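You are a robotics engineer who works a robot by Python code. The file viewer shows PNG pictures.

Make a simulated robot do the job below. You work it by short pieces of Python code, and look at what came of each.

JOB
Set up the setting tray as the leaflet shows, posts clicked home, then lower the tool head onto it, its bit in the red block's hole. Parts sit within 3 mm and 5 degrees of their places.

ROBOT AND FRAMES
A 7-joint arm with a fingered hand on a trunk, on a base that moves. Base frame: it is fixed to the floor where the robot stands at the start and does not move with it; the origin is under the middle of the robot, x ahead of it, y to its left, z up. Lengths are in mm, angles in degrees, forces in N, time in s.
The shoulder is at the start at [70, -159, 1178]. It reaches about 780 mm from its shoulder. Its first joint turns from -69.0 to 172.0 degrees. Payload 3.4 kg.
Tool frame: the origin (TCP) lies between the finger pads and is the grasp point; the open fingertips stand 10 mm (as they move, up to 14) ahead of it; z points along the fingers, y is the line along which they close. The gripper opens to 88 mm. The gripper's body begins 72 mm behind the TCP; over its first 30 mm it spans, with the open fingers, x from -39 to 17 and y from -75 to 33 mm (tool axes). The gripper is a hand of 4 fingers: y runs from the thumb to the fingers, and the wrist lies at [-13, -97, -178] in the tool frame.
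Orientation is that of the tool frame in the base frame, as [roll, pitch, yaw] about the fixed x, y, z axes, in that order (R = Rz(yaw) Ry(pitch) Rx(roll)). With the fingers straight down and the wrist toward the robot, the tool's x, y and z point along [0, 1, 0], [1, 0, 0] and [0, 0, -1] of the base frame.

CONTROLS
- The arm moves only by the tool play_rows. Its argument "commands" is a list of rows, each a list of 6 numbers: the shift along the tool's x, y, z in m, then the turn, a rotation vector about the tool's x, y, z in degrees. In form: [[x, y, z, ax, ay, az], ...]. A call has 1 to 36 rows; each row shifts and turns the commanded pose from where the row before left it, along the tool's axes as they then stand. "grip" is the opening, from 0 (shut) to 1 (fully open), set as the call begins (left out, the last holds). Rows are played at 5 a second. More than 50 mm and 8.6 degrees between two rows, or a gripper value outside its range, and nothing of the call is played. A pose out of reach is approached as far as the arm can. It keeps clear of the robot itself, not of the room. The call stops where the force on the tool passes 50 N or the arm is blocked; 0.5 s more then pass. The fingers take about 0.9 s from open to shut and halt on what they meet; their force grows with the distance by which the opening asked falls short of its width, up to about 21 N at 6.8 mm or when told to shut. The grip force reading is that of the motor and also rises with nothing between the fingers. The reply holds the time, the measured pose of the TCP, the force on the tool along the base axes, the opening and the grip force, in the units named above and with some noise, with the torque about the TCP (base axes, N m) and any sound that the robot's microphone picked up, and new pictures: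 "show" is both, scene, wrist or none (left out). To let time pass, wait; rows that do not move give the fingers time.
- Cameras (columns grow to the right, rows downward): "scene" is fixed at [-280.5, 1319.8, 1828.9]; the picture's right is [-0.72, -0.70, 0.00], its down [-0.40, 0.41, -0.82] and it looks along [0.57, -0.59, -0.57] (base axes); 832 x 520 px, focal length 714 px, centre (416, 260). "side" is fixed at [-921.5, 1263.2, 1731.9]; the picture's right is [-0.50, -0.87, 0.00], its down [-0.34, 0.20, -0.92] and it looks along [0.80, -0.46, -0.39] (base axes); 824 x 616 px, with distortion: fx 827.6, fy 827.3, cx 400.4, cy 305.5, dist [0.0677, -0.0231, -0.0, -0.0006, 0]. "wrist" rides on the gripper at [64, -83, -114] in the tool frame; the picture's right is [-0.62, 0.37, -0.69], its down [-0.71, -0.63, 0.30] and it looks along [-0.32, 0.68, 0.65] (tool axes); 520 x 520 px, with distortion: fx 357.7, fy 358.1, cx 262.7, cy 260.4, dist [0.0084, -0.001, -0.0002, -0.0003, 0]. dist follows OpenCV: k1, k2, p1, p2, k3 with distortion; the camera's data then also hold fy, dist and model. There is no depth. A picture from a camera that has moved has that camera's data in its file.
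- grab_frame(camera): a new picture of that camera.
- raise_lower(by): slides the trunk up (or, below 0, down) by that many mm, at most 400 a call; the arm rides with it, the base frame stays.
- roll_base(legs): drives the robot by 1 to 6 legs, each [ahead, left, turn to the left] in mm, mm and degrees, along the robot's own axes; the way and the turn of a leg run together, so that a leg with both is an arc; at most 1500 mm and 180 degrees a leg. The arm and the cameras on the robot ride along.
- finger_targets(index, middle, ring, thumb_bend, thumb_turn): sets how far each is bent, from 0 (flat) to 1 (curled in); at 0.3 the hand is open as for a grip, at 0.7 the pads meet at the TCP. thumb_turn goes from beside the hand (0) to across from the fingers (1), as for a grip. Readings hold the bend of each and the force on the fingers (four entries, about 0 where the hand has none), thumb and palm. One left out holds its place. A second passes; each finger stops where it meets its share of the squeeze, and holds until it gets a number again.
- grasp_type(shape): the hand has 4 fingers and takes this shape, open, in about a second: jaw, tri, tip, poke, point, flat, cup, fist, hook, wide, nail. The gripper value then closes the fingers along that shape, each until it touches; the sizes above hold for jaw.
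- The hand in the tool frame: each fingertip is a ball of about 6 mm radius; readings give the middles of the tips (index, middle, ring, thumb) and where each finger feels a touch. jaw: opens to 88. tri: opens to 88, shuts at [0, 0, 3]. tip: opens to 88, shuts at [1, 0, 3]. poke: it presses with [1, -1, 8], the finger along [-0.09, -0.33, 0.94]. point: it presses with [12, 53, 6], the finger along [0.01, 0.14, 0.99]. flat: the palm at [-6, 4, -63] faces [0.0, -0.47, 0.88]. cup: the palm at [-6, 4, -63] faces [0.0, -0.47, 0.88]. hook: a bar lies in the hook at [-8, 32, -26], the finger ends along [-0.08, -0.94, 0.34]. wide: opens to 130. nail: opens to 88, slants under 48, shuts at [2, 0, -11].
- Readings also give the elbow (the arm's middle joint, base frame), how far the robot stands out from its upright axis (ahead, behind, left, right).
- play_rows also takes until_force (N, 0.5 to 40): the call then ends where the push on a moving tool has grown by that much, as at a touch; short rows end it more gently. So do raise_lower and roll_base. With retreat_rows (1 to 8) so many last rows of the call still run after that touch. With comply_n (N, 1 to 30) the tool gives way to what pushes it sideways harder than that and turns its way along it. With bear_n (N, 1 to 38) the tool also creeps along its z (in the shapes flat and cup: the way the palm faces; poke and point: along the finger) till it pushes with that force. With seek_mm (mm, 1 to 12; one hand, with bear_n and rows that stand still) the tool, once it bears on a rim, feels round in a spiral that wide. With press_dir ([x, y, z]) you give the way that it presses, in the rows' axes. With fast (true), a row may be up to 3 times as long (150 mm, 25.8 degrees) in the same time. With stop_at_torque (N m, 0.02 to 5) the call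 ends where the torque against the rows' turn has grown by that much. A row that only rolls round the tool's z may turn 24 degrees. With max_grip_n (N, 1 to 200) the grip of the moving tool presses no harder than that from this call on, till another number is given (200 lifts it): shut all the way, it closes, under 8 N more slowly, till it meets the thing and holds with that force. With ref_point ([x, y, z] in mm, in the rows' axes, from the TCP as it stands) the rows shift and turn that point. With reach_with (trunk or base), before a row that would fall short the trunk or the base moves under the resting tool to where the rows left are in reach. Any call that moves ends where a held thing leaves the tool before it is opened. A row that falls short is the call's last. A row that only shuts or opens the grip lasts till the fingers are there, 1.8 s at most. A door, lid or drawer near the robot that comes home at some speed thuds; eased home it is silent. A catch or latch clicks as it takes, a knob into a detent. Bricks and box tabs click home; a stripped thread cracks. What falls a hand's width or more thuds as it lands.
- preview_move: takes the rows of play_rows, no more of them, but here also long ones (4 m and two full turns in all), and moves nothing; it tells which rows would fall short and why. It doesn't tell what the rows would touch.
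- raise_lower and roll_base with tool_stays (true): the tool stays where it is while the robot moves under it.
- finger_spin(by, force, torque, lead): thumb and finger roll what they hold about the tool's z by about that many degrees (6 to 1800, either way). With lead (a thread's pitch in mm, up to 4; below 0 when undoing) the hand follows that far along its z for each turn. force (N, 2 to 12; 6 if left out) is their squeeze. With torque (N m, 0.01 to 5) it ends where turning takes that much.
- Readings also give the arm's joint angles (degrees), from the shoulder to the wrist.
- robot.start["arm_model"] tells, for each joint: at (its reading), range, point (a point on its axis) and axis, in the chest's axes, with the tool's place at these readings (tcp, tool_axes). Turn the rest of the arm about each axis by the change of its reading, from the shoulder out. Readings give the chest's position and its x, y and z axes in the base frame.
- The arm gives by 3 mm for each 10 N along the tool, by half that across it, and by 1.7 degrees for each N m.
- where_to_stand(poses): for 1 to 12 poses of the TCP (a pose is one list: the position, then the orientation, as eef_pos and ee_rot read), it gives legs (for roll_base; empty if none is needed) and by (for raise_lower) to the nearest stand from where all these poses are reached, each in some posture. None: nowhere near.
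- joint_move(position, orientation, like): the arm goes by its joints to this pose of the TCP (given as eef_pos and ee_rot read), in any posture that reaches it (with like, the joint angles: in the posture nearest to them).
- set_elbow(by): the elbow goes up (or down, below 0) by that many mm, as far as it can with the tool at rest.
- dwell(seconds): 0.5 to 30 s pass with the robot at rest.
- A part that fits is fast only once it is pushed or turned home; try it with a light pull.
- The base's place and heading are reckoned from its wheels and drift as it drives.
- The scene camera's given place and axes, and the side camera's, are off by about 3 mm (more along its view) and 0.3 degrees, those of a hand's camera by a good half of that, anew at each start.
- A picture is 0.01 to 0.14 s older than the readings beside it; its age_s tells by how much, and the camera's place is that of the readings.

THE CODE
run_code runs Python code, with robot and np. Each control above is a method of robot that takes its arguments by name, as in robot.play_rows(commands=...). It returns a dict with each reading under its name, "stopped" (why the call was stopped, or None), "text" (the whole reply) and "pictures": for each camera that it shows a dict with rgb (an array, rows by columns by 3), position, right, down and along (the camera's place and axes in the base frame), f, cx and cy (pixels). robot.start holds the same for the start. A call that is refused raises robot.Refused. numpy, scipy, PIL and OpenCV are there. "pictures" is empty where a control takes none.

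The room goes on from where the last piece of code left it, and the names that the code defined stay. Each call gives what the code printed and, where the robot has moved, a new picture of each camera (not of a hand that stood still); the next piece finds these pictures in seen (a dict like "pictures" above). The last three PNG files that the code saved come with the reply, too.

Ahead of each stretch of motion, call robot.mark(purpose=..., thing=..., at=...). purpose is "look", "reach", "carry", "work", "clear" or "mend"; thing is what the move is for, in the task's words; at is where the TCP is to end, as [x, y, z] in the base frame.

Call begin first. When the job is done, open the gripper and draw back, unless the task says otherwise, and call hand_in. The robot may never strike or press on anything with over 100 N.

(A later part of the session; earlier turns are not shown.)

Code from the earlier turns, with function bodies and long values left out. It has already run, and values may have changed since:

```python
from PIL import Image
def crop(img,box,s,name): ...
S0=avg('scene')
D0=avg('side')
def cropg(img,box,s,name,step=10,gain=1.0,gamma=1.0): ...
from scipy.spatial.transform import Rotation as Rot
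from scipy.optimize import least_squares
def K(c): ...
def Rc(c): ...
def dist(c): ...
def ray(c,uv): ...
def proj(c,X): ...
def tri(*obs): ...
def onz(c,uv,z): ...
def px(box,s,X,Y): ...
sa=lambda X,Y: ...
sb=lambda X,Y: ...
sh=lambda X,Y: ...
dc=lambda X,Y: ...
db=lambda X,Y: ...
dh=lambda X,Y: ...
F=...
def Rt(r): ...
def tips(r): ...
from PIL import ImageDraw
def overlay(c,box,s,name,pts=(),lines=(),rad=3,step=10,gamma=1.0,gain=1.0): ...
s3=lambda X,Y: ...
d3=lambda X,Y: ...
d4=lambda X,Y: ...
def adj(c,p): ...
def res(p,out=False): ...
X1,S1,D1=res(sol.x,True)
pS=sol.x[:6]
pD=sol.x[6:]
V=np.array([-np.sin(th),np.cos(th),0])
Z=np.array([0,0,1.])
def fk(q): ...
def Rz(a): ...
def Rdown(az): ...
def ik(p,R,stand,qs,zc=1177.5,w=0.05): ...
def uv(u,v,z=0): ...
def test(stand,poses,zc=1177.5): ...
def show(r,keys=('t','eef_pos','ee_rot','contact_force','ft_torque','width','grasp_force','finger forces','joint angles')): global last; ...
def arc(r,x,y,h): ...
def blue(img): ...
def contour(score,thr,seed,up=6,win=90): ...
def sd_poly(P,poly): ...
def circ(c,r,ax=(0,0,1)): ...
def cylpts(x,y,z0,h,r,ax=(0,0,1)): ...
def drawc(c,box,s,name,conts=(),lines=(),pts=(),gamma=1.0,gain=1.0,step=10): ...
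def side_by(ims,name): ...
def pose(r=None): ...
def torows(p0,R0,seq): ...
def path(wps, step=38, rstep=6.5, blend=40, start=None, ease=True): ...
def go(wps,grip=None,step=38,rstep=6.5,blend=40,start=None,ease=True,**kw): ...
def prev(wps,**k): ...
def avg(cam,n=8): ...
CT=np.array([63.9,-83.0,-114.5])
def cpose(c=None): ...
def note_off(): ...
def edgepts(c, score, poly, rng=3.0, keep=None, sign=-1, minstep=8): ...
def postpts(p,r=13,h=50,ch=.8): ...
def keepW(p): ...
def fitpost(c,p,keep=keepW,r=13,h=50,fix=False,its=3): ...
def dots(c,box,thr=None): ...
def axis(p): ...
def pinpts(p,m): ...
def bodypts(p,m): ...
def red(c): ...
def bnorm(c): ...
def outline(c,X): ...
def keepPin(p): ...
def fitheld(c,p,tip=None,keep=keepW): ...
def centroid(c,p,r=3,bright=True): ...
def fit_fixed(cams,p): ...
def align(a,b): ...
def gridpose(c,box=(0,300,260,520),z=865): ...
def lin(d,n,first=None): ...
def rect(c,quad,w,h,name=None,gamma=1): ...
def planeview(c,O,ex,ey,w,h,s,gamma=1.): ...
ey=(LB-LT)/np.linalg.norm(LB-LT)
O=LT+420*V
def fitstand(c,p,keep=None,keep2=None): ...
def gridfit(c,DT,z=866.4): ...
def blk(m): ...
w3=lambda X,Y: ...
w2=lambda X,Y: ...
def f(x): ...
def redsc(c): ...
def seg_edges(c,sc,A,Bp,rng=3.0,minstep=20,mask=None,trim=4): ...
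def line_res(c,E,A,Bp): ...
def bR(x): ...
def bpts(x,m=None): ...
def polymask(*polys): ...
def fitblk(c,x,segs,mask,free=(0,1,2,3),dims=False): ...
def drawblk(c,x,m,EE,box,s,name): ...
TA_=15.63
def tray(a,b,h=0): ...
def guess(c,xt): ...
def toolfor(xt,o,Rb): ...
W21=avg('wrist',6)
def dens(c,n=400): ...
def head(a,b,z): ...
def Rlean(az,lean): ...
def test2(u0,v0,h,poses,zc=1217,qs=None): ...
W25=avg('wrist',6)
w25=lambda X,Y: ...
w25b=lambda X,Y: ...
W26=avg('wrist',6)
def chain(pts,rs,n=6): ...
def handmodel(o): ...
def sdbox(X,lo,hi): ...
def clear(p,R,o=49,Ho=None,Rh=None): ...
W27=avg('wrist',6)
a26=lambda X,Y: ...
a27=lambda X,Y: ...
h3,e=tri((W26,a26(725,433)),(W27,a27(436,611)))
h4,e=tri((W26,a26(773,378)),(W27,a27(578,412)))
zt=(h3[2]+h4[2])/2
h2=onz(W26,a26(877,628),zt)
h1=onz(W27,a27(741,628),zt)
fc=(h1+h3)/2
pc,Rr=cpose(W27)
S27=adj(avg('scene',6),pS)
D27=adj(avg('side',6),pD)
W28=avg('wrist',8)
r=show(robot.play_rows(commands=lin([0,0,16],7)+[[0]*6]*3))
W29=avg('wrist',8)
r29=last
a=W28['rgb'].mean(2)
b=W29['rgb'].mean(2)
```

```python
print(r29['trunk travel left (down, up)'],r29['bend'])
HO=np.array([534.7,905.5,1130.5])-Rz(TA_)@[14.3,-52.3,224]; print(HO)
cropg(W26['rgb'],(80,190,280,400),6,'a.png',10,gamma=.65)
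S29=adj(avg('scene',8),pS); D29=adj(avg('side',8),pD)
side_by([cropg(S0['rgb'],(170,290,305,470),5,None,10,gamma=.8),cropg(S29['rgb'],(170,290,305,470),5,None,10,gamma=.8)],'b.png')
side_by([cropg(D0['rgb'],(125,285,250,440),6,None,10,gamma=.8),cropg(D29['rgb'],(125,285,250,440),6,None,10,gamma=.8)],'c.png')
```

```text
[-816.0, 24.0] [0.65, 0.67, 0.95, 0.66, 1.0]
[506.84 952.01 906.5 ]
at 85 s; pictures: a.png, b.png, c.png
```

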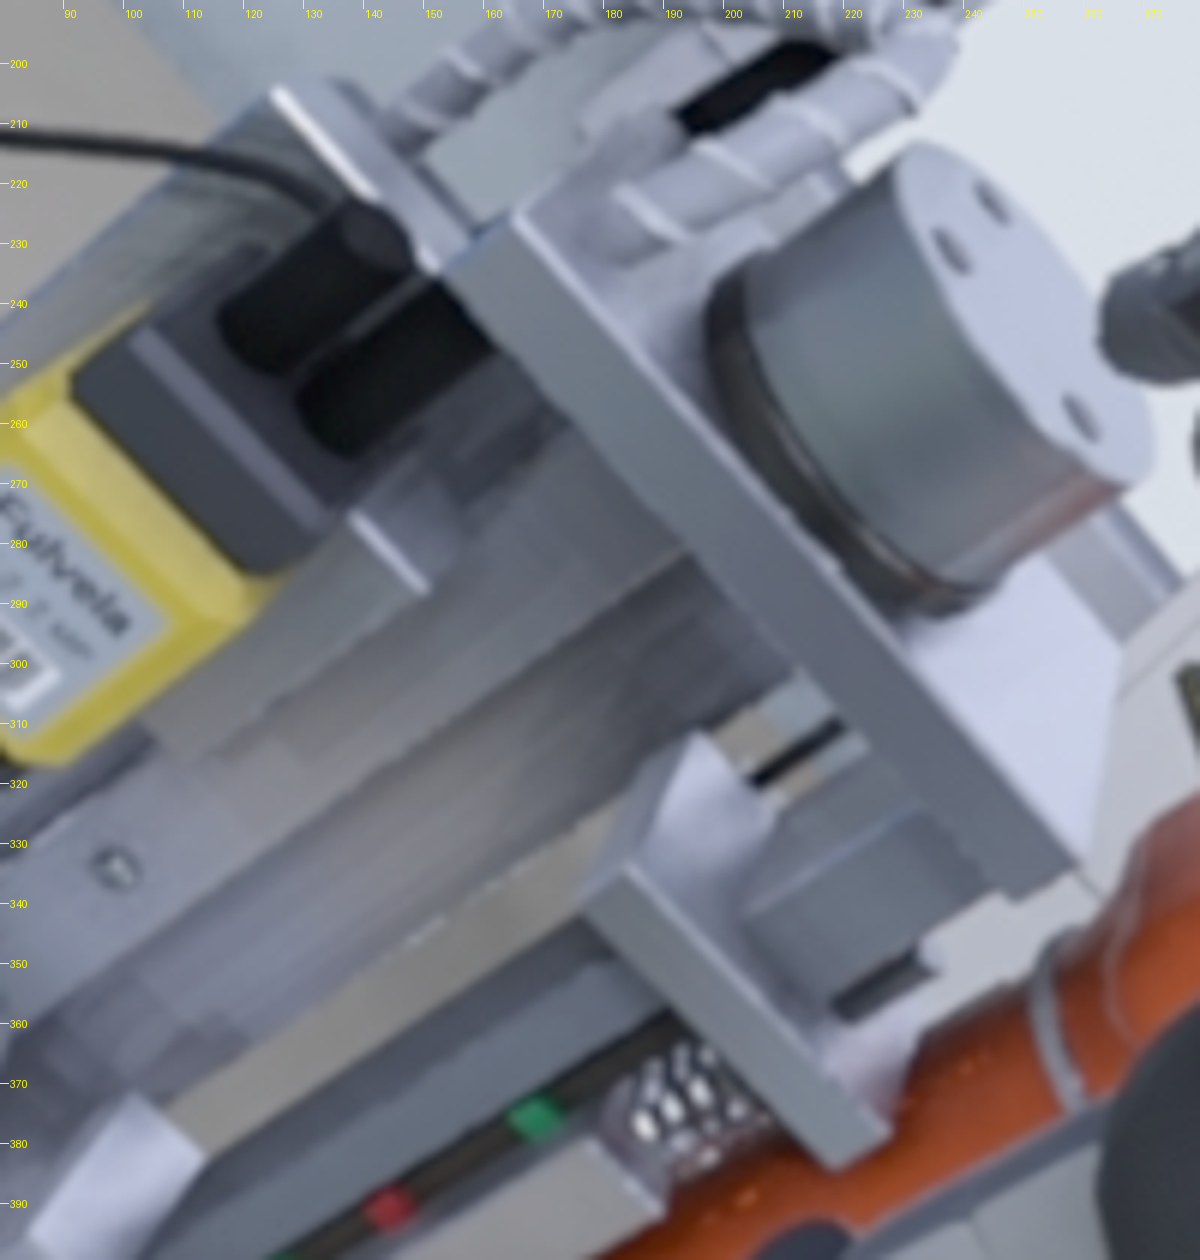

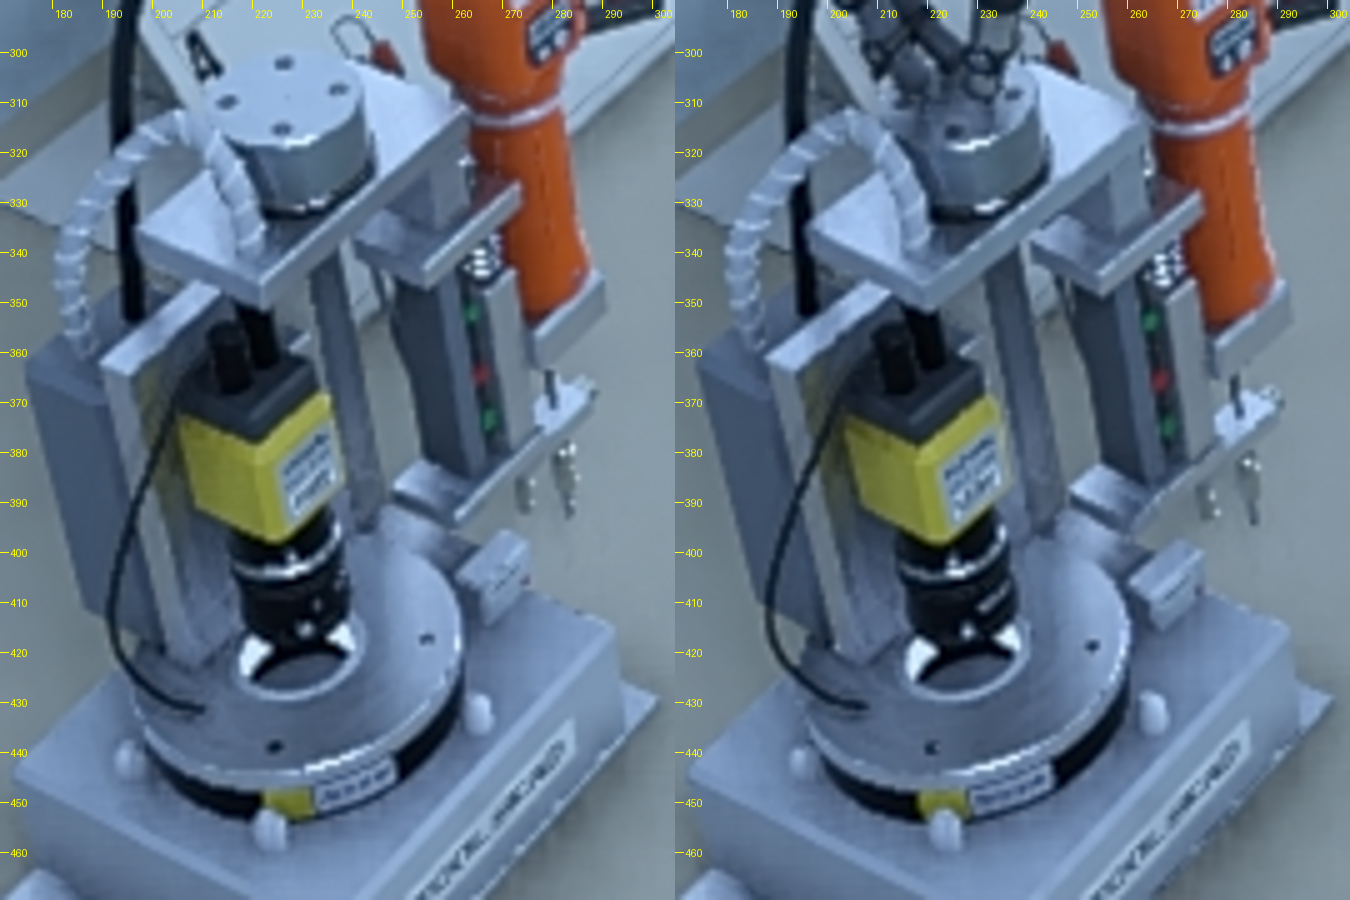

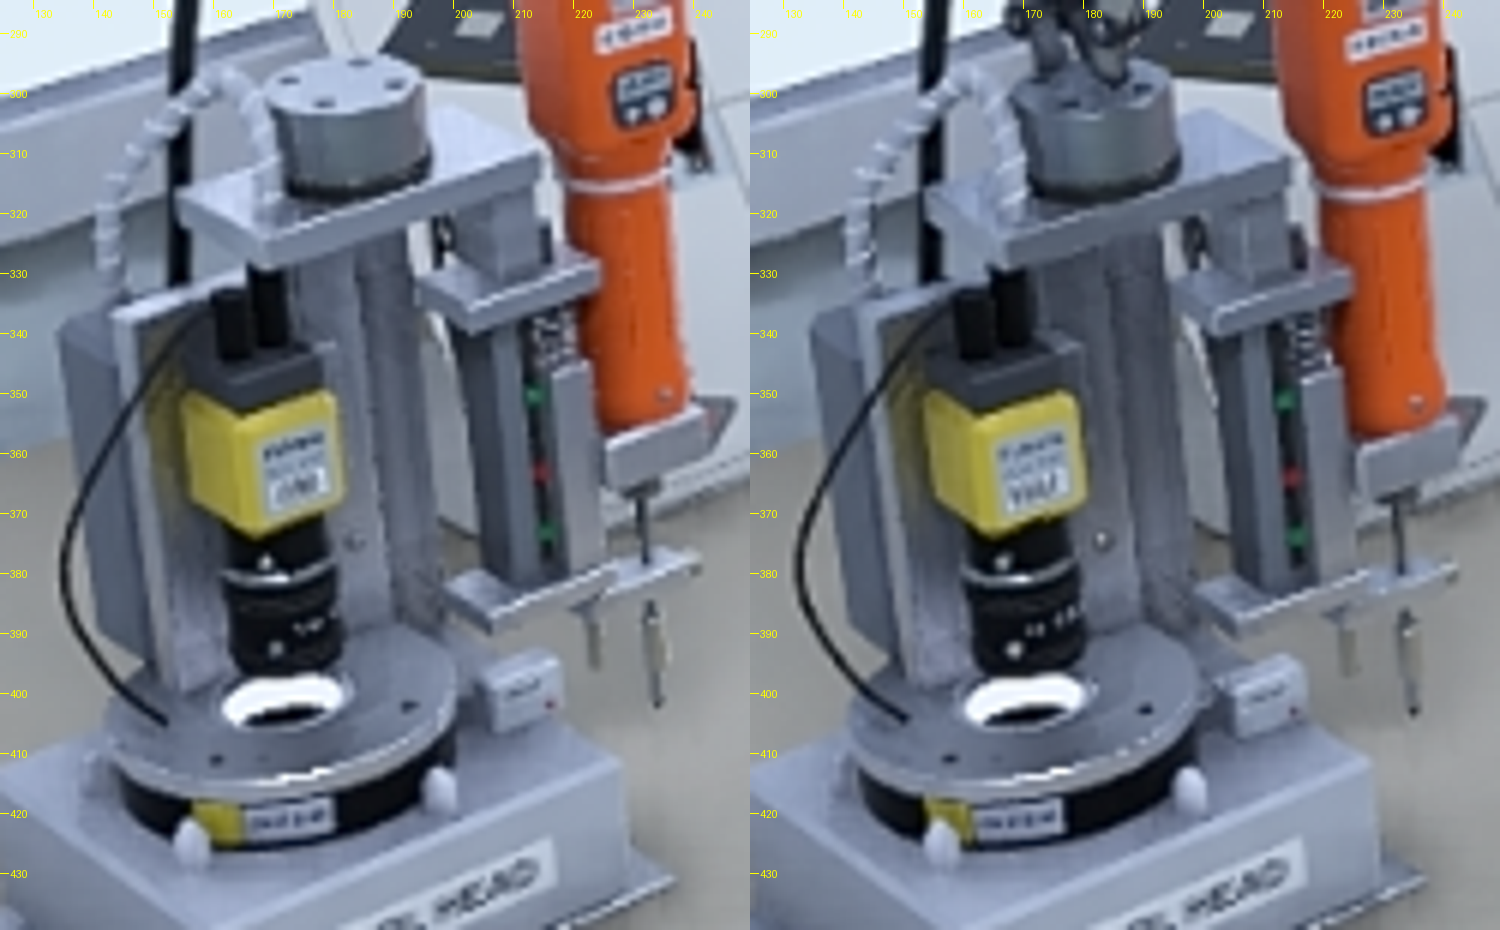

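```python
def upright(c,target,fov=400,size=(1000,1100),f=1100,gamma=.7,name=None):
    o=np.array(c['position']); al=np.array(target)-o; al/=np.linalg.norm(al); rt=np.cross(al,Z); rt/=np.linalg.norm(rt); dn=np.cross(al,rt)
    im=planeview(c,o+al*f-rt*size[0]/2-dn*size[1]/2,rt,dn,size[0],size[1],1,gamma)
    v=dict(position=o,right=rt,down=dn,along=al,f=f,cx=size[0]/2,cy=size[1]/2,rgb=np.array(im))
    if name: im.save(name)
    return v
def boxl(lo,hi,T=None):
    T=T or head; L=[]
    for z in(lo[2],hi[2]): L.append([T(lo[0],lo[1],z),T(hi[0],lo[1],z),T(hi[0],hi[1],z),T(lo[0],hi[1],z),T(lo[0],lo[1],z)])
    for a in(lo[0],hi[0]):
        for b in(lo[1],hi[1]): L.append([T(a,b,lo[2]),T(a,b,hi[2])])
    return [np.array(l) for l in L]
V25=upright(W25,head(0,-70,90),f=1500); V26=upright(W26,head(0,-60,140),f=1150)
overlay(V25,(0,0,1000,1100),1,'a.png',[head(40,b,z) for b in(-53,-77) for z in range(20,200,20)],step=100)
overlay(V26,(0,0,1000,1100),1,'b.png',[head(40,b,z) for b in(-53,-77) for z in range(20,200,20)],boxl((-11.5,-105,182),(39.5,-5,193)),step=100)
planeview(W21,O+165*ey-180*V,-V,ey,70,100,14,.75).save('c.png')
```

```text
at 85 s; pictures: a.png, b.png, c.png
```

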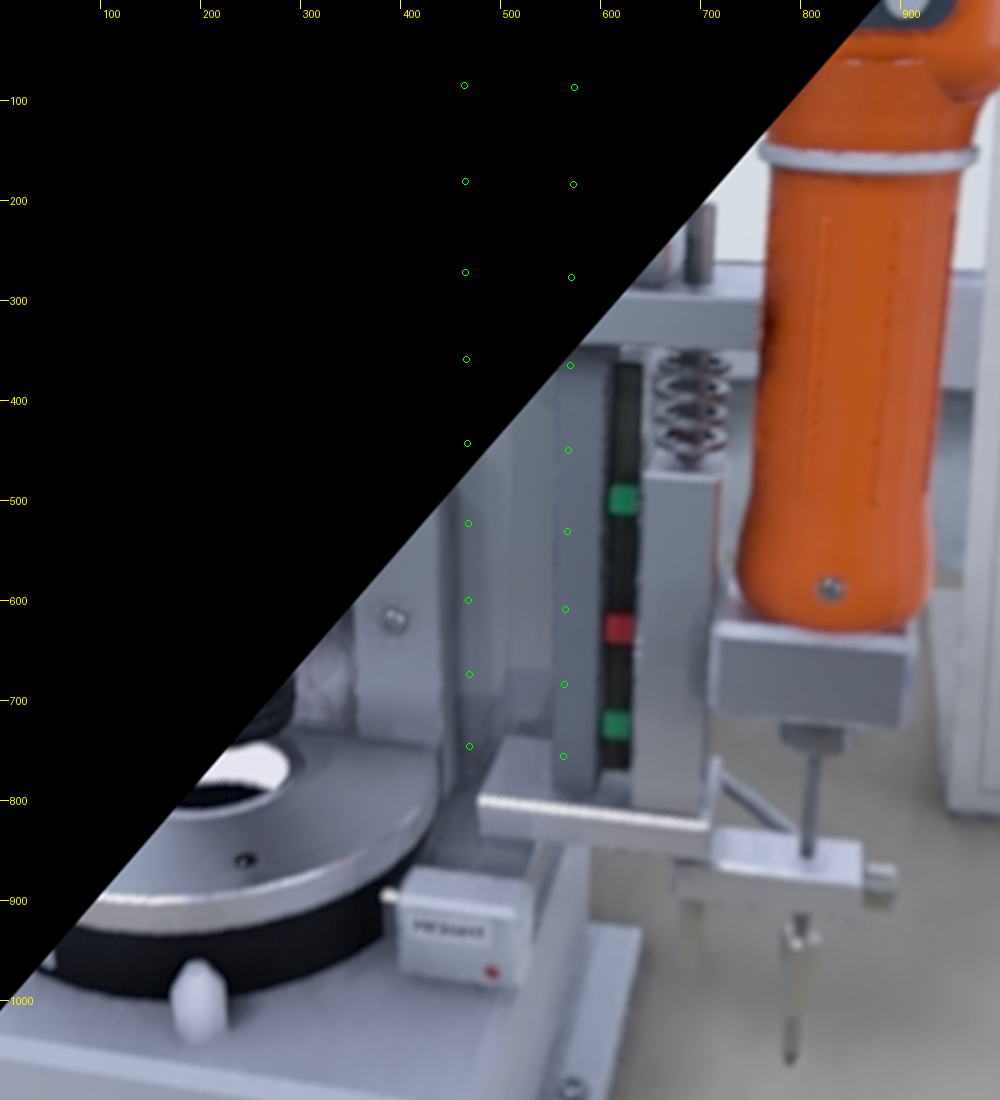

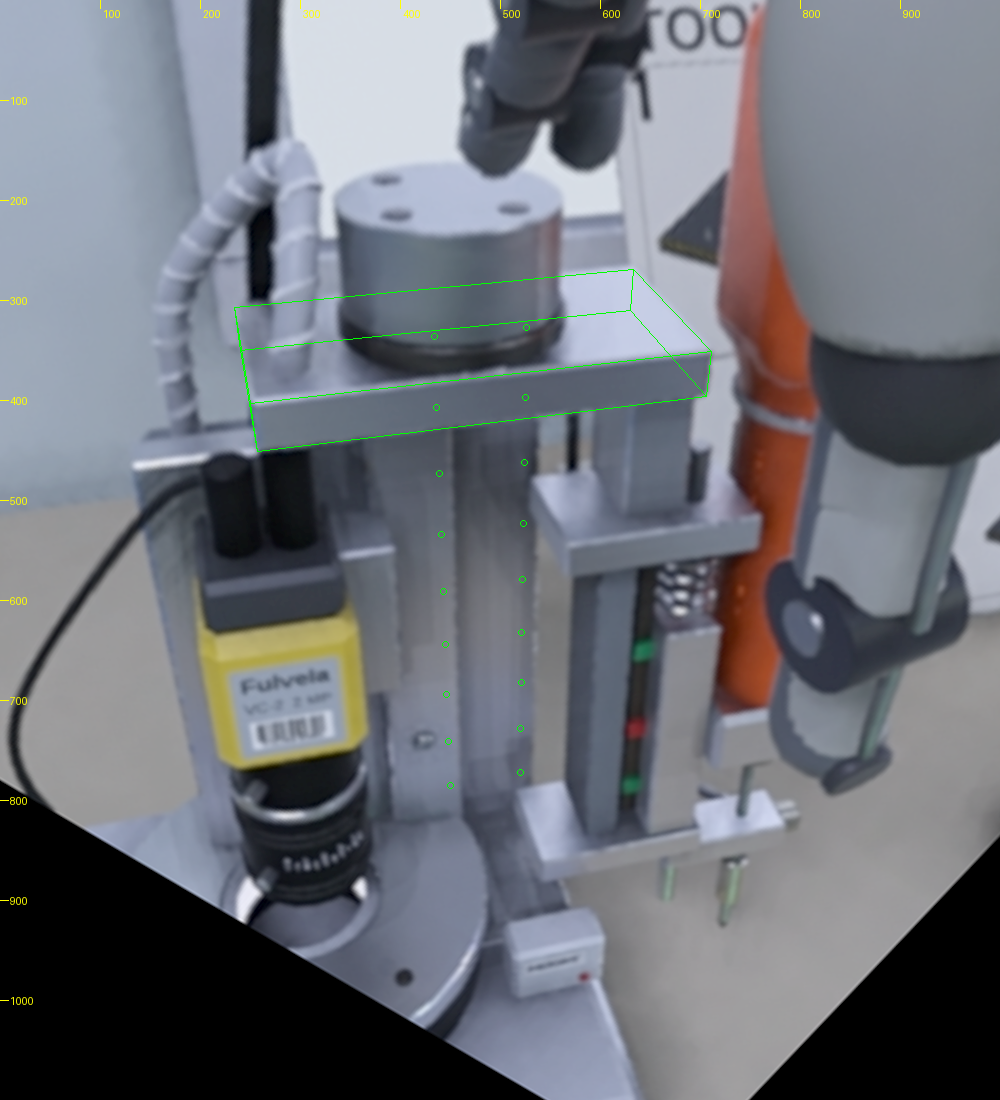

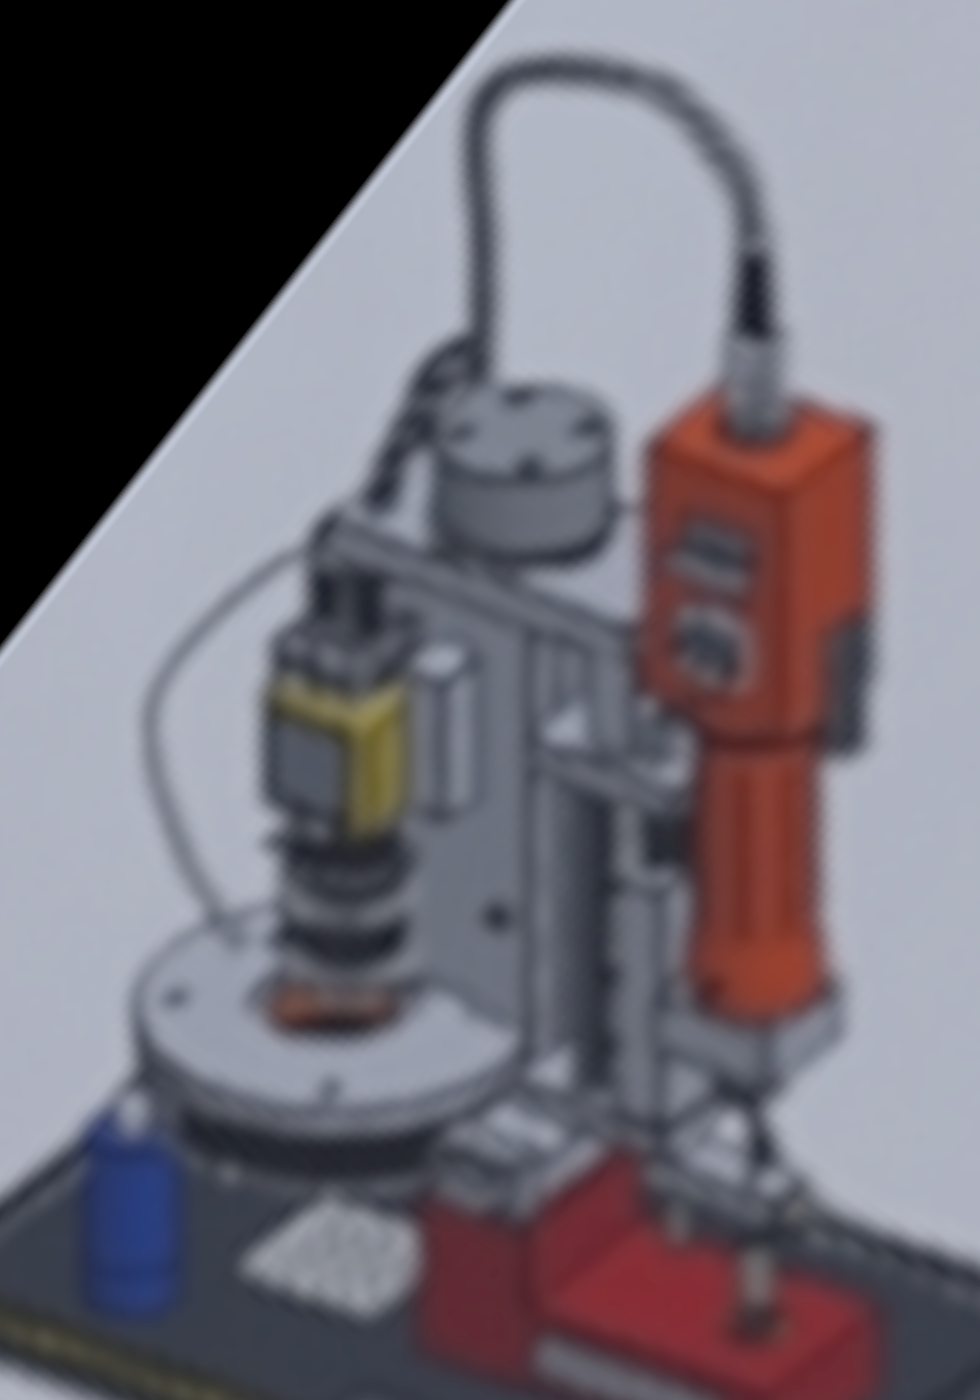

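```python
def toh(X): return (np.array(X)-HO)@Rz(TA_)
# fixed cameras expressed in the present odometry frame (original head pose)
fcen=np.mean([X1['fl%d'%i] for i in(1,2,3,4)],0)
def shifted(c,dz=0):
    c=dict(c); Rd=Rz(TA_-15.2); R=Rc(c)@Rd.T; c['position']=head(14.3,-52.3,224)+Rd@(np.array(c['position'])-fcen); c['right'],c['down'],c['along']=R; return c
Sx,Dx=shifted(S1),shifted(D1)
def vline(*obs):
    A=[];b=[]
    for c,u in obs:
        o,d=ray(c,u); n=np.array([-d[1],d[0]]); n/=np.linalg.norm(n); A.append(n); b.append(n@o[:2])
    x=np.linalg.lstsq(np.array(A),np.array(b),rcond=None)[0]; return toh([*x,1000])[:2],np.array(A)@x-b
sB=lambda X,Y:px((170,290),5,X,Y); dB=lambda X,Y:px((125,285),6,X,Y)
print('back plate right edge',vline((V25,(441,620)),(V26,(460,700)),(Sx,sB(322,340)),(Dx,dB(372,450))))
print('column right edge',vline((V26,(536,700)),(Sx,sB(362,340)),(Dx,dB(429,450))))
def T3(*o):
    X,e=tri(*[(c,np.array(u,float)) for c,u in o]); return toh(X),e.round(1)
print('slide top plate FL top',T3((V26,(567,543)),(Sx,sB(424,266)),(Dx,dB(468,308))))
print('slide top plate BL top',T3((V26,(531,477)),(Sx,sB(352,234)),(Dx,dB(420,282))))
print('slide top plate FR top',T3((V26,(760,518)),(Sx,sB(519,184)),(Dx,dB(599,262))))
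print('cylinder FL bottom',T3((V26,(628,512)),(Sx,sB(436,228)),(Dx,dB(497,280))))
print('cam bracket FR top',T3((V26,(395,548)),(Sx,sB(310,335)),(Dx,dB(334,342))))
print('back plate FL top',T3((V26,(133,467)),(Sx,sB(128,372)),(Dx,dB(131,322)),(W27,px((0,170),5,409,277))))
print('red led',T3((V26,(636,728)),(V25,(618,630)),(W27,px((0,330),5,722,533))))
print('green lo',T3((V26,(630,785)),(V25,(615,724)),(W27,px((0,330),5,648,531))))
print('sensor led',T3((W26,px((0,330),6,321,637)),(W25,w25(569,537)),(W27,px((0,330),5,268,621))))
print('bit',T3((W26,px((0,330),6,605,800)),(W25,w25(791,954)),(Sx,F['bit'][0]),(Dx,F['bit'][1])))
print('rh2',T3((W26,px((0,330),6,88,315)),(W25,w25(388,63)),(Sx,F['rh2'][0]),(Dx,F['rh2'][1])))
print('plate FL bottom',T3((W26,px((80,190),6,440,268)),(W27,px((0,170),5,466,712))))
side_by([cropg(W28['rgb'],(200,255,320,385),6,None,10,gamma=.7),cropg(W29['rgb'],(160,265,280,395),6,None,10,gamma=.7)],'a.png')
cropg(W29['rgb'],(0,200,260,520),4,'b.png',10,gamma=.8)
```

```text
back plate right edge (array([ 18.43, -52.09]), array([-0.14,  0.69,  0.48, -1.03]))
column right edge (array([ 27.4 , -77.76]), array([ 0.59,  0.58, -1.13]))
slide top plate FL top (array([-12.09, -73.17, 147.78]), array([-0.2,  0.1, -0.2,  0.2,  0.2, -0.1]))
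slide top plate BL top (array([ 18.49, -73.82, 147.55]), array([ 3.2,  1.9, -0.1,  0.5, -0.3, -0.5]))
slide top plate FR top (array([ -14.03, -121.17,  148.55]), array([-1.4, -0.7,  0. , -0. ,  0.2,  0.1]))
cylinder FL bottom (array([ -3.34, -90.44, 148.43]), array([-4.1, -0.4, -0.1, -0.3,  0.5,  0.2]))
cam bracket FR top (array([  3.17, -34.02, 143.07]), array([-2.4, -0.6, -0.1, -0.3,  0.3,  0.3]))
back plate FL top (array([ 22.53,  23.03, 163.37]), array([ 1.1, -1.9,  0.1,  0.4,  0.2, -0. , -0. , -0.9]))
red led (array([ -6.87, -97.14,  77.96]), array([-0.5,  0.6,  4.1, -2.4, -1.1, -0.2]))
green lo (array([ -6.93, -97.03,  56.11]), array([ 0.2, -0.5,  3.4, -1.4, -1.3, -0.2]))
sensor led (array([-33.57, -76.16,   9.44]), array([-0.4,  0.1,  0.5,  0.1, -0.2,  0. ]))
bit (array([   0.32, -138.18,  -29.78]), array([-0.7, -0. , -0.1,  0.1, -0.3, -0.1,  0.3, -0.1]))
rh2 (array([-35.91, -23.94,  31.31]), array([-0. , -0.2,  1. , -0.5,  0.2,  0.2,  0.1,  0.3]))
plate FL bottom (array([-11.42,  -5.41, 182.45]), array([ 0.6,  0.5, -1. , -0.7]))
at 85 s; pictures: a.png, b.png
```

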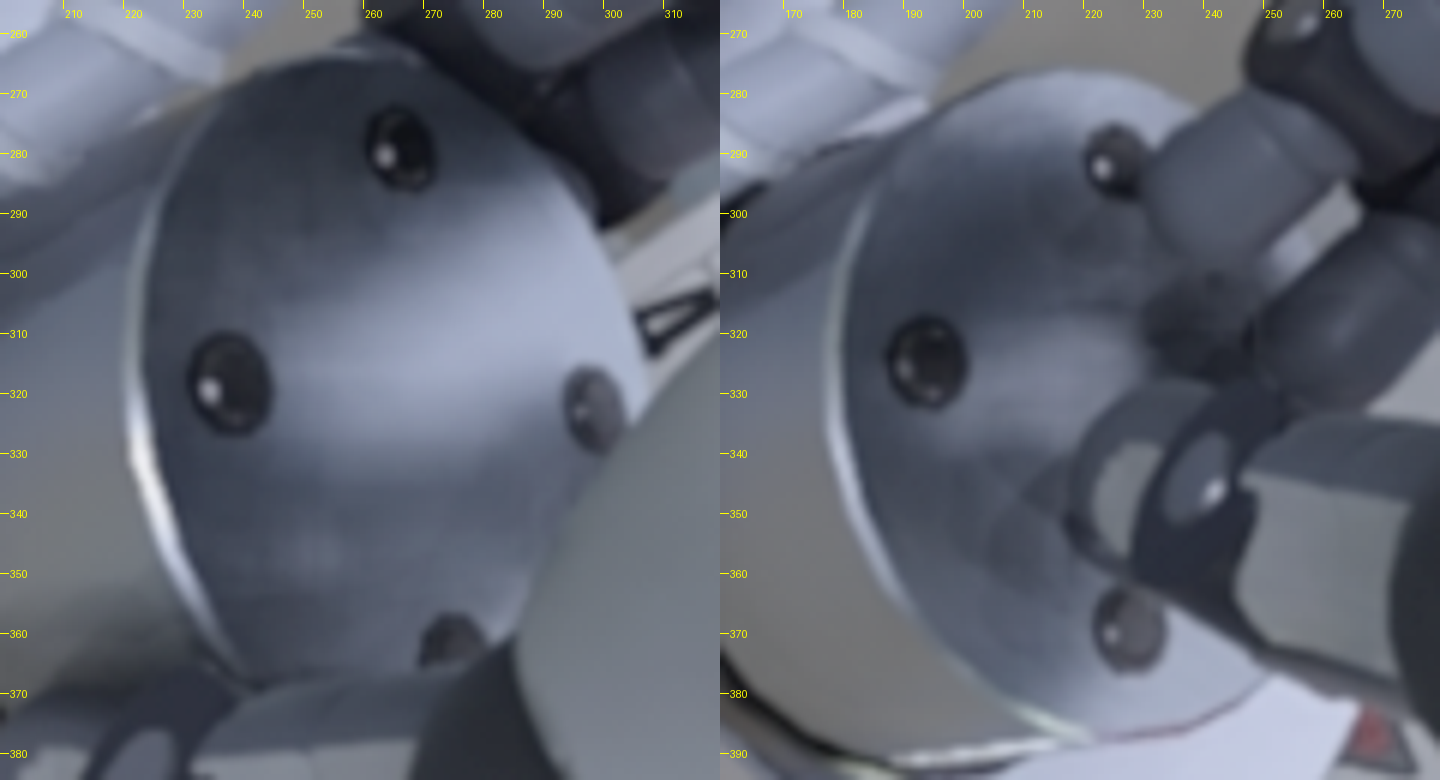

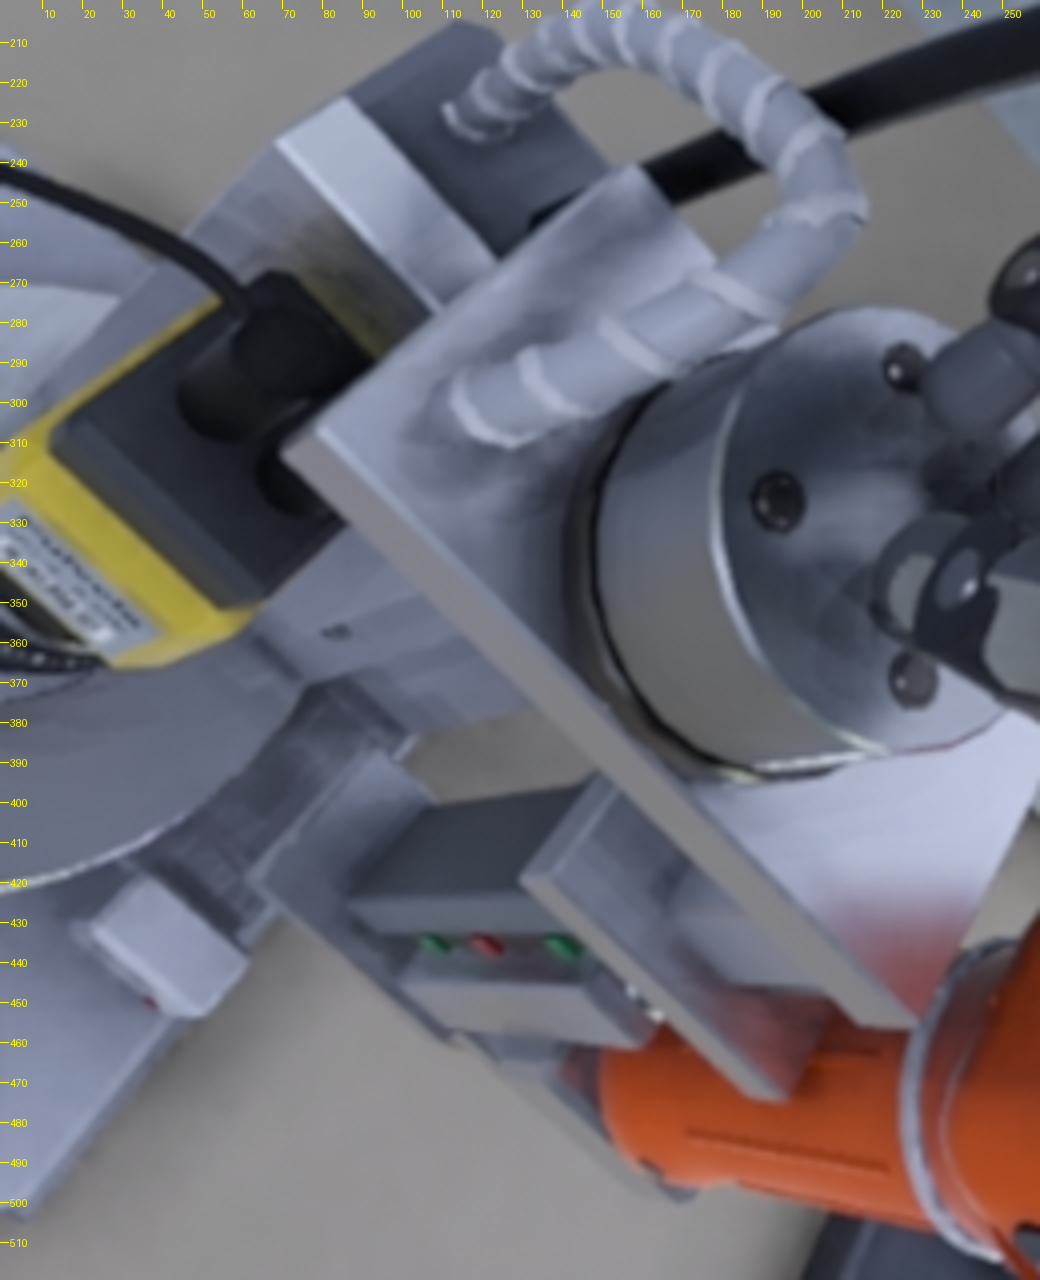

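```python
HF=dict(fl1=toh(h1),fl2=toh(h2),fl3=toh(h3),fl4=toh(h4),plFLb=[-11.42,-5.41,182.45],bpFL=[22.53,23.03,163.37],red=[-6.9,-97.1,77.96],glo=[-6.9,-97.05,56.1],sled=[-33.57,-76.16,9.44],bit=[0.2,-138.2,-29.8],rh2=[-35.91,-23.94,31.3],slFL=[-12.09,-73.17,147.78])
def hR(x): return Rot.from_euler('xyz',[x[4],x[5],x[3]],degrees=True).as_matrix()
def hp(x,p): return x[:3]+hR(x)@np.array(p,float)
def fithead(obs,x0,free=(0,1,2,3),label=''):
    free=list(free)
    def g(y):
        x=np.array(x0,float); x[free]=y
        return np.concatenate([(proj(c,hp(x,HF[k]))-u) for c,o in obs for k,u in o.items()])
    s=least_squares(g,np.array(x0,float)[free],loss='soft_l1',f_scale=.5); x=np.array(x0,float); x[free]=s.x
    print(label,'head',x,'rms %.2f'%np.std(s.fun),s.fun.round(1)); return x
b29=lambda X,Y:px((0,200),4,X,Y); a29=lambda X,Y:px((160,265),6,X,Y)
o29=dict(fl3=a29(208,362),fl4=a29(395,161),fl2=a29(410,629),plFLb=b29(281,455),bpFL=b29(275,143),red=b29(487,944),glo=b29(436,942),sled=b29(150,1002))
XH0=np.r_[HO,TA_,0,0]
XH=fithead([(W29,o29)],XH0); fithead([(W29,o29)],XH,free=range(6))
def head2(a,b,z): return hp(XH,[a,b,z])
def Rup(az,pitch=0):
    z=Rz(az)@[1,0,0]; y=-Z; R=np.c_[np.cross(y,z),y,z]
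    return Rot.from_rotvec(np.radians(pitch)*(Rz(az)@[0,1,0])).as_matrix()@R
GP=np.array([12,-60,203.])
qs=np.array(last['joint angles']); qs[6]+=180
PS=[('pre',head2(-70,-60,203),Rup(XH[3])),('grasp',head2(*GP),Rup(XH[3])),('lift',head2(*GP)+[0,0,70],Rup(XH[3])),('mid',head2(-20,-230,273),Rup(13)),('over',tray(12,-55,53+203+55),Rup(TA_)),('set',tray(12,-55,53+203),Rup(TA_)),('out',tray(-60,-55,53+203),Rup(TA_))]
for c in[(200,540,15.8),(130,540,15.8),(90,540,15.8),(100,580,15.8)]: test2(*c,PS,zc=1193,qs=qs)
```

```text
head [509.27 953.61 905.75  12.69   0.     0.  ] rms 0.41 [-0.   0.8  0.5  0.5  0.1  0.3 -0.5 -0.7 -0.1 -0.1 -0.1 -0.5 -0.3 -0.3  0.4 -0.3]
 head [509.02 953.24 905.36  12.72  -0.08   0.17] rms 0.30 [-0.   0.4  0.3  0.3  0.1 -0.3 -0.2 -0.7 -0.1  0.2 -0.1 -0.3 -0.3  0.   0.4  0.2]
200 540 15.8
  pre      err   0.0 [104. -10.  83.  95.  53.  96. 109.] elbow uvz [ 534.  464. 1255.]
  grasp    err   0.0 [94. -8. 88. 81. 42. 91. 93.] elbow uvz [ 543.  455. 1212.]
  lift     err   0.0 [104.  -8.  91.  78.  51.  91.  89.] elbow uvz [ 534.  456. 1261.]
  mid      err   0.0 [105.  27.  92. 120.  53.  95.  93.] elbow uvz [ 525.  284. 1264.]
  over     err   0.1 [105.  73.  93. 135.  57.  75.  67.] elbow uvz [ 380.  126. 1223.]
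  set      err   0.1 [ 98.  74.  87. 138.  46.  70.  72.] elbow uvz [ 377.  123. 1207.]
  out      err  39.7 [151.  72.  37. 144.  55.  63.  79.] elbow uvz [ 344.  125. 1275.]
130 540 15.8
  pre      err   0.0 [95. -9. 88. 82. 42. 92. 94.] elbow uvz [ 472.  457. 1215.]
  grasp    err   0.1 [ 92. -12.  90.  62.  40.  80.  82.] elbow uvz [ 468.  473. 1203.]
  lift     err   0.1 [102. -13.  91.  59.  50.  81.  78.] elbow uvz [ 460.  477. 1249.]
  mid      err   0.0 [103.  25.  91. 105.  50.  87.  83.] elbow uvz [ 461.  294. 1252.]
  over     err   0.0 [102.  64.  92. 119.  56.  70.  62.] elbow uvz [ 349.  147. 1225.]
  set      err   0.0 [ 96.  65.  89. 122.  47.  65.  67.] elbow uvz [ 347.  144. 1207.]
  out      err   0.1 [ 96.  75.  89. 138.  46.  71.  72.] elbow uvz [ 305.  123. 1205.]
90 540 15.8
  pre      err   0.0 [ 94. -10.  88.  73.  41.  86.  89.] elbow uvz [ 430.  463. 1211.]
  grasp    err   0.1 [ 92. -17.  90.  46.  41.  72.  75.] elbow uvz [ 418.  498. 1201.]
  lift     err   0.2 [101. -19.  90.  41.  51.  73.  69.] elbow uvz [ 410.  505. 1242.]
  mid      err   0.0 [102.  23.  91.  95.  50.  81.  78.] elbow uvz [ 425.  306. 1249.]
  over     err   0.0 [101.  58.  92. 109.  56.  66.  58.] elbow uvz [ 331.  162. 1227.]
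  set      err   0.0 [ 95.  60.  89. 112.  48.  62.  64.] elbow uvz [ 329.  159. 1208.]
  out      err   0.0 [ 96.  69.  89. 129.  46.  68.  69.] elbow uvz [ 289.  133. 1206.]
100 580 15.8
  pre      err   0.0 [106.  -3.  76.  86.  54.  80.  99.] elbow uvz [ 440.  467. 1264.]
  grasp    err   0.0 [95. -6. 86. 64. 44. 74. 81.] elbow uvz [ 445.  483. 1214.]
  lift     err   0.0 [101.  -7.  90.  61.  50.  78.  75.] elbow uvz [ 440.  487. 1248.]
  mid      err   0.0 [102.  31.  91. 102.  50.  81.  77.] elbow uvz [ 421.  308. 1248.]
  over     err   0.0 [101.  66.  92. 111.  58.  64.  53.] elbow uvz [ 313.  182. 1222.]
  set      err   0.0 [ 95.  67.  88. 113.  50.  58.  59.] elbow uvz [ 310.  179. 1206.]
  out      err   0.0 [ 96.  78.  89. 130.  49.  63.  63.] elbow uvz [ 259.  157. 1202.]
at 85 s; pictures: none, as the robot has not moved
```

```python
robot.mark(purpose='mend',thing='tool head',at=[float(x) for x in head2(-70,-60,203)])
pc,Rr=cpose(); ph=hR(XH).T@(pc-XH[:3]); print(ph)
wp=[(head2(ph[0]-6,ph[1],ph[2]+6),Rlean(16,2)),(head2(-25,-56,237),Rlean(14,10)),(head2(-55,-58,228),Rlean(12.7,16))]
r=go(wp,step=20,rstep=5,blend=10,start=(pc,Rr)); note_off()
r=show(robot.roll_base(legs=[[-62,8,0]])); note_off(); print(r['robot x, y, heading'])
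W30=avg('wrist',6); r30=last
```

```text
[ 14.56 -53.44 232.49]
stopped: None | t=87.7 eef_pos=[469.0, 886.2, 1133.6] ee_rot=[163.7, -0.2, 102.8] contact_force=[0.2, 0.7, -0.6] ft_torque=[-0.01, 0.01, 0.01] width=0.2 grasp_force=20.6 finger forces=[0.0, 0.1, 0.0, 0.0, 0.1, 0.1] joint angles=[117.3, -4.4, 80.6, 89.8, 64.3, 85.6, -80.4]
   > joints allow a turn about the tool's z of: [40.0, -70.0]
   cam-derived tcp [ 468.62  885.5  1133.98] [163.65  -0.11 102.65]
stopped: None | t=89.1 eef_pos=[405.2, 877.2, 1133.3] ee_rot=[163.6, -0.2, 102.8] contact_force=[0.4, -0.1, 0.0] ft_torque=[0.02, 0.01, -0.02] width=0.2 grasp_force=21.2 finger forces=[0.0, 0.0, 0.1, 0.0, 0.0, 0.0] joint angles=[117.3, -4.4, 80.6, 89.7, 64.3, 85.6, -80.4]
   cam-derived tcp [ 404.74  877.24 1133.59] [163.66  -0.08 102.68]
[-17.4, 563.8, 15.7]
at 89 s; pictures: scene, wrist, side
```

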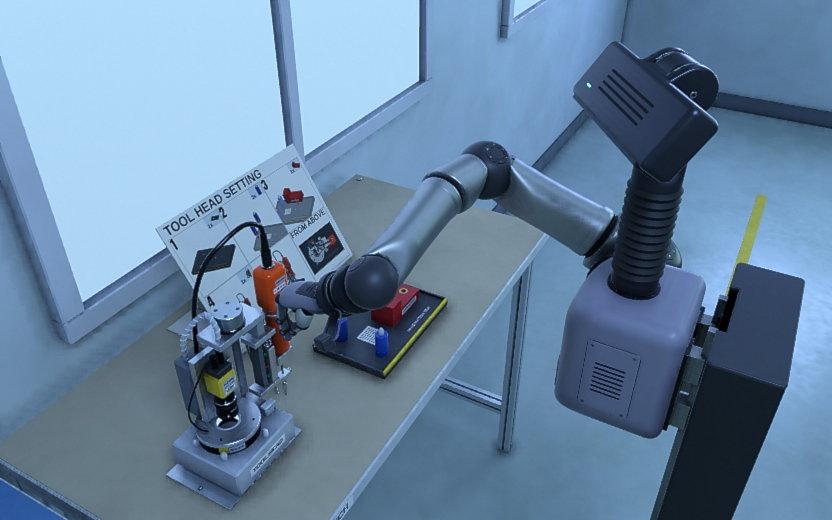

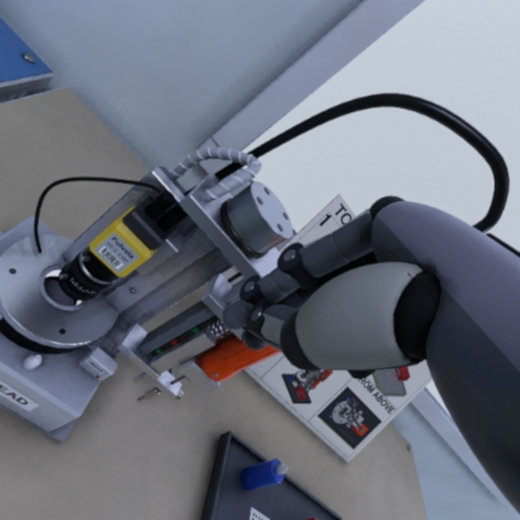

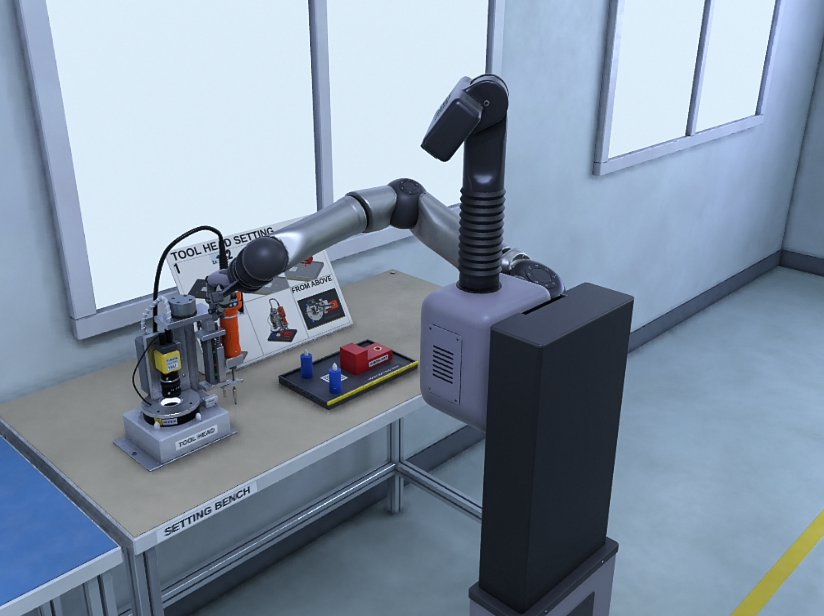

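```python
def feats(c,x,names,r=14,s=8,name='a.png',cols=5,gamma=.8):
    tiles=[]
    for k in names:
        p=proj(c,hp(x,HF[k])); x0,y0=int(round(p[0]))-r,int(round(p[1]))-r
        if x0<-r or y0<-r or x0>c['rgb'].shape[1]-r or y0>c['rgb'].shape[0]-r: continue
        big=np.pad(c['rgb'],((2*r,2*r),(2*r,2*r),(0,0))); a=big[y0+2*r:y0+4*r+1,x0+2*r:x0+4*r+1]
        im=Image.fromarray((255*(a/255.)**gamma).astype(np.uint8)).resize(((2*r+1)*s,)*2,Image.BICUBIC); d=ImageDraw.Draw(im)
        q=(p-[x0,y0]+.5)*s; d.ellipse([q[0]-2,q[1]-2,q[0]+2,q[1]+2],outline=(0,255,0)); d.text((3,3),k,fill=(255,255,0)); tiles.append((k,x0,y0,im))
    w=(2*r+1)*s; im=Image.new('RGB',(w*min(cols,len(tiles)),w*((len(tiles)-1)//cols+1))); lut={}
    for i,(k,x0,y0,t) in enumerate(tiles):
        im.paste(t,(w*(i%cols),w*(i//cols))); lut[k]=(x0,y0,w*(i%cols),w*(i//cols),s)
    im.save(name)
    return lambda **kw:{k:np.array([lut[k][0]+(X-lut[k][2])/lut[k][4]-.5,lut[k][1]+(Y-lut[k][3])/lut[k][4]-.5]) for k,(X,Y) in kw.items()}
HF['rh1']=[-21.7,35.6,31.3]
pick30=feats(W30,XH,list(HF))
def rollpath(p0,R0,p1,R1,n=25,bulge=np.zeros(3)):
    ax=R0@np.array([0,.602,.798]); Rh=Rot.from_rotvec(np.pi*ax/np.linalg.norm(ax)).as_matrix(); rem=Rot.from_matrix(R1@(Rh@R0).T).as_rotvec()
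    w=np.minimum(1,np.minimum(np.arange(1,n+1),np.arange(n,0,-1))/2.5); t=np.cumsum(w)/w.sum(); seq=[]
    for k in t: seq.append((p0+(p1-p0)*k**1.5+bulge*np.sin(np.pi*k),Rot.from_rotvec(rem*k).as_matrix()@Rot.from_rotvec(k*np.pi*ax/np.linalg.norm(ax)).as_matrix()@R0))
    return torows(p0,R0,seq),seq
pc,Rr=cpose(); rows,seq=rollpath(pc,Rr,head2(-65,-58,203),Rup(XH[3]))
print(np.linalg.norm(np.array(rows)[:,3:],axis=1).max(),robot.preview_move(commands=rows)['text'])
print([int(clear(p,R,Ho=XH[:3],Rh=hR(XH)).min()) for p,R in seq])
print(np.array([hR(XH).T@(p+R@CT-XH[:3]) for p,R in seq[::4]]).round())
```

```text
7.689373008064487 every row is in reach
fingertips at the last pose, as now bent (base frame): [[464.0, 877.0, 1108.0], [461.0, 890.0, 1107.0], [402.0, 891.0, 1112.0], [459.0, 882.0, 1103.0]]
[55, 55, 54, 53, 53, 52, 50, 48, 47, 47, 47, 47, 47, 47, 48, 48, 49, 51, 53, 54, 54, 53, 50, 47, 45]
[[-228.   12.  317.]
 [-206.    0.  340.]
 [-186.  -26.  354.]
 [-174.  -61.  354.]
 [-170.  -94.  339.]
 [-174. -116.  312.]
 [-180. -122.  286.]]
at 89 s; pictures: scene, wrist, side, a.png
```

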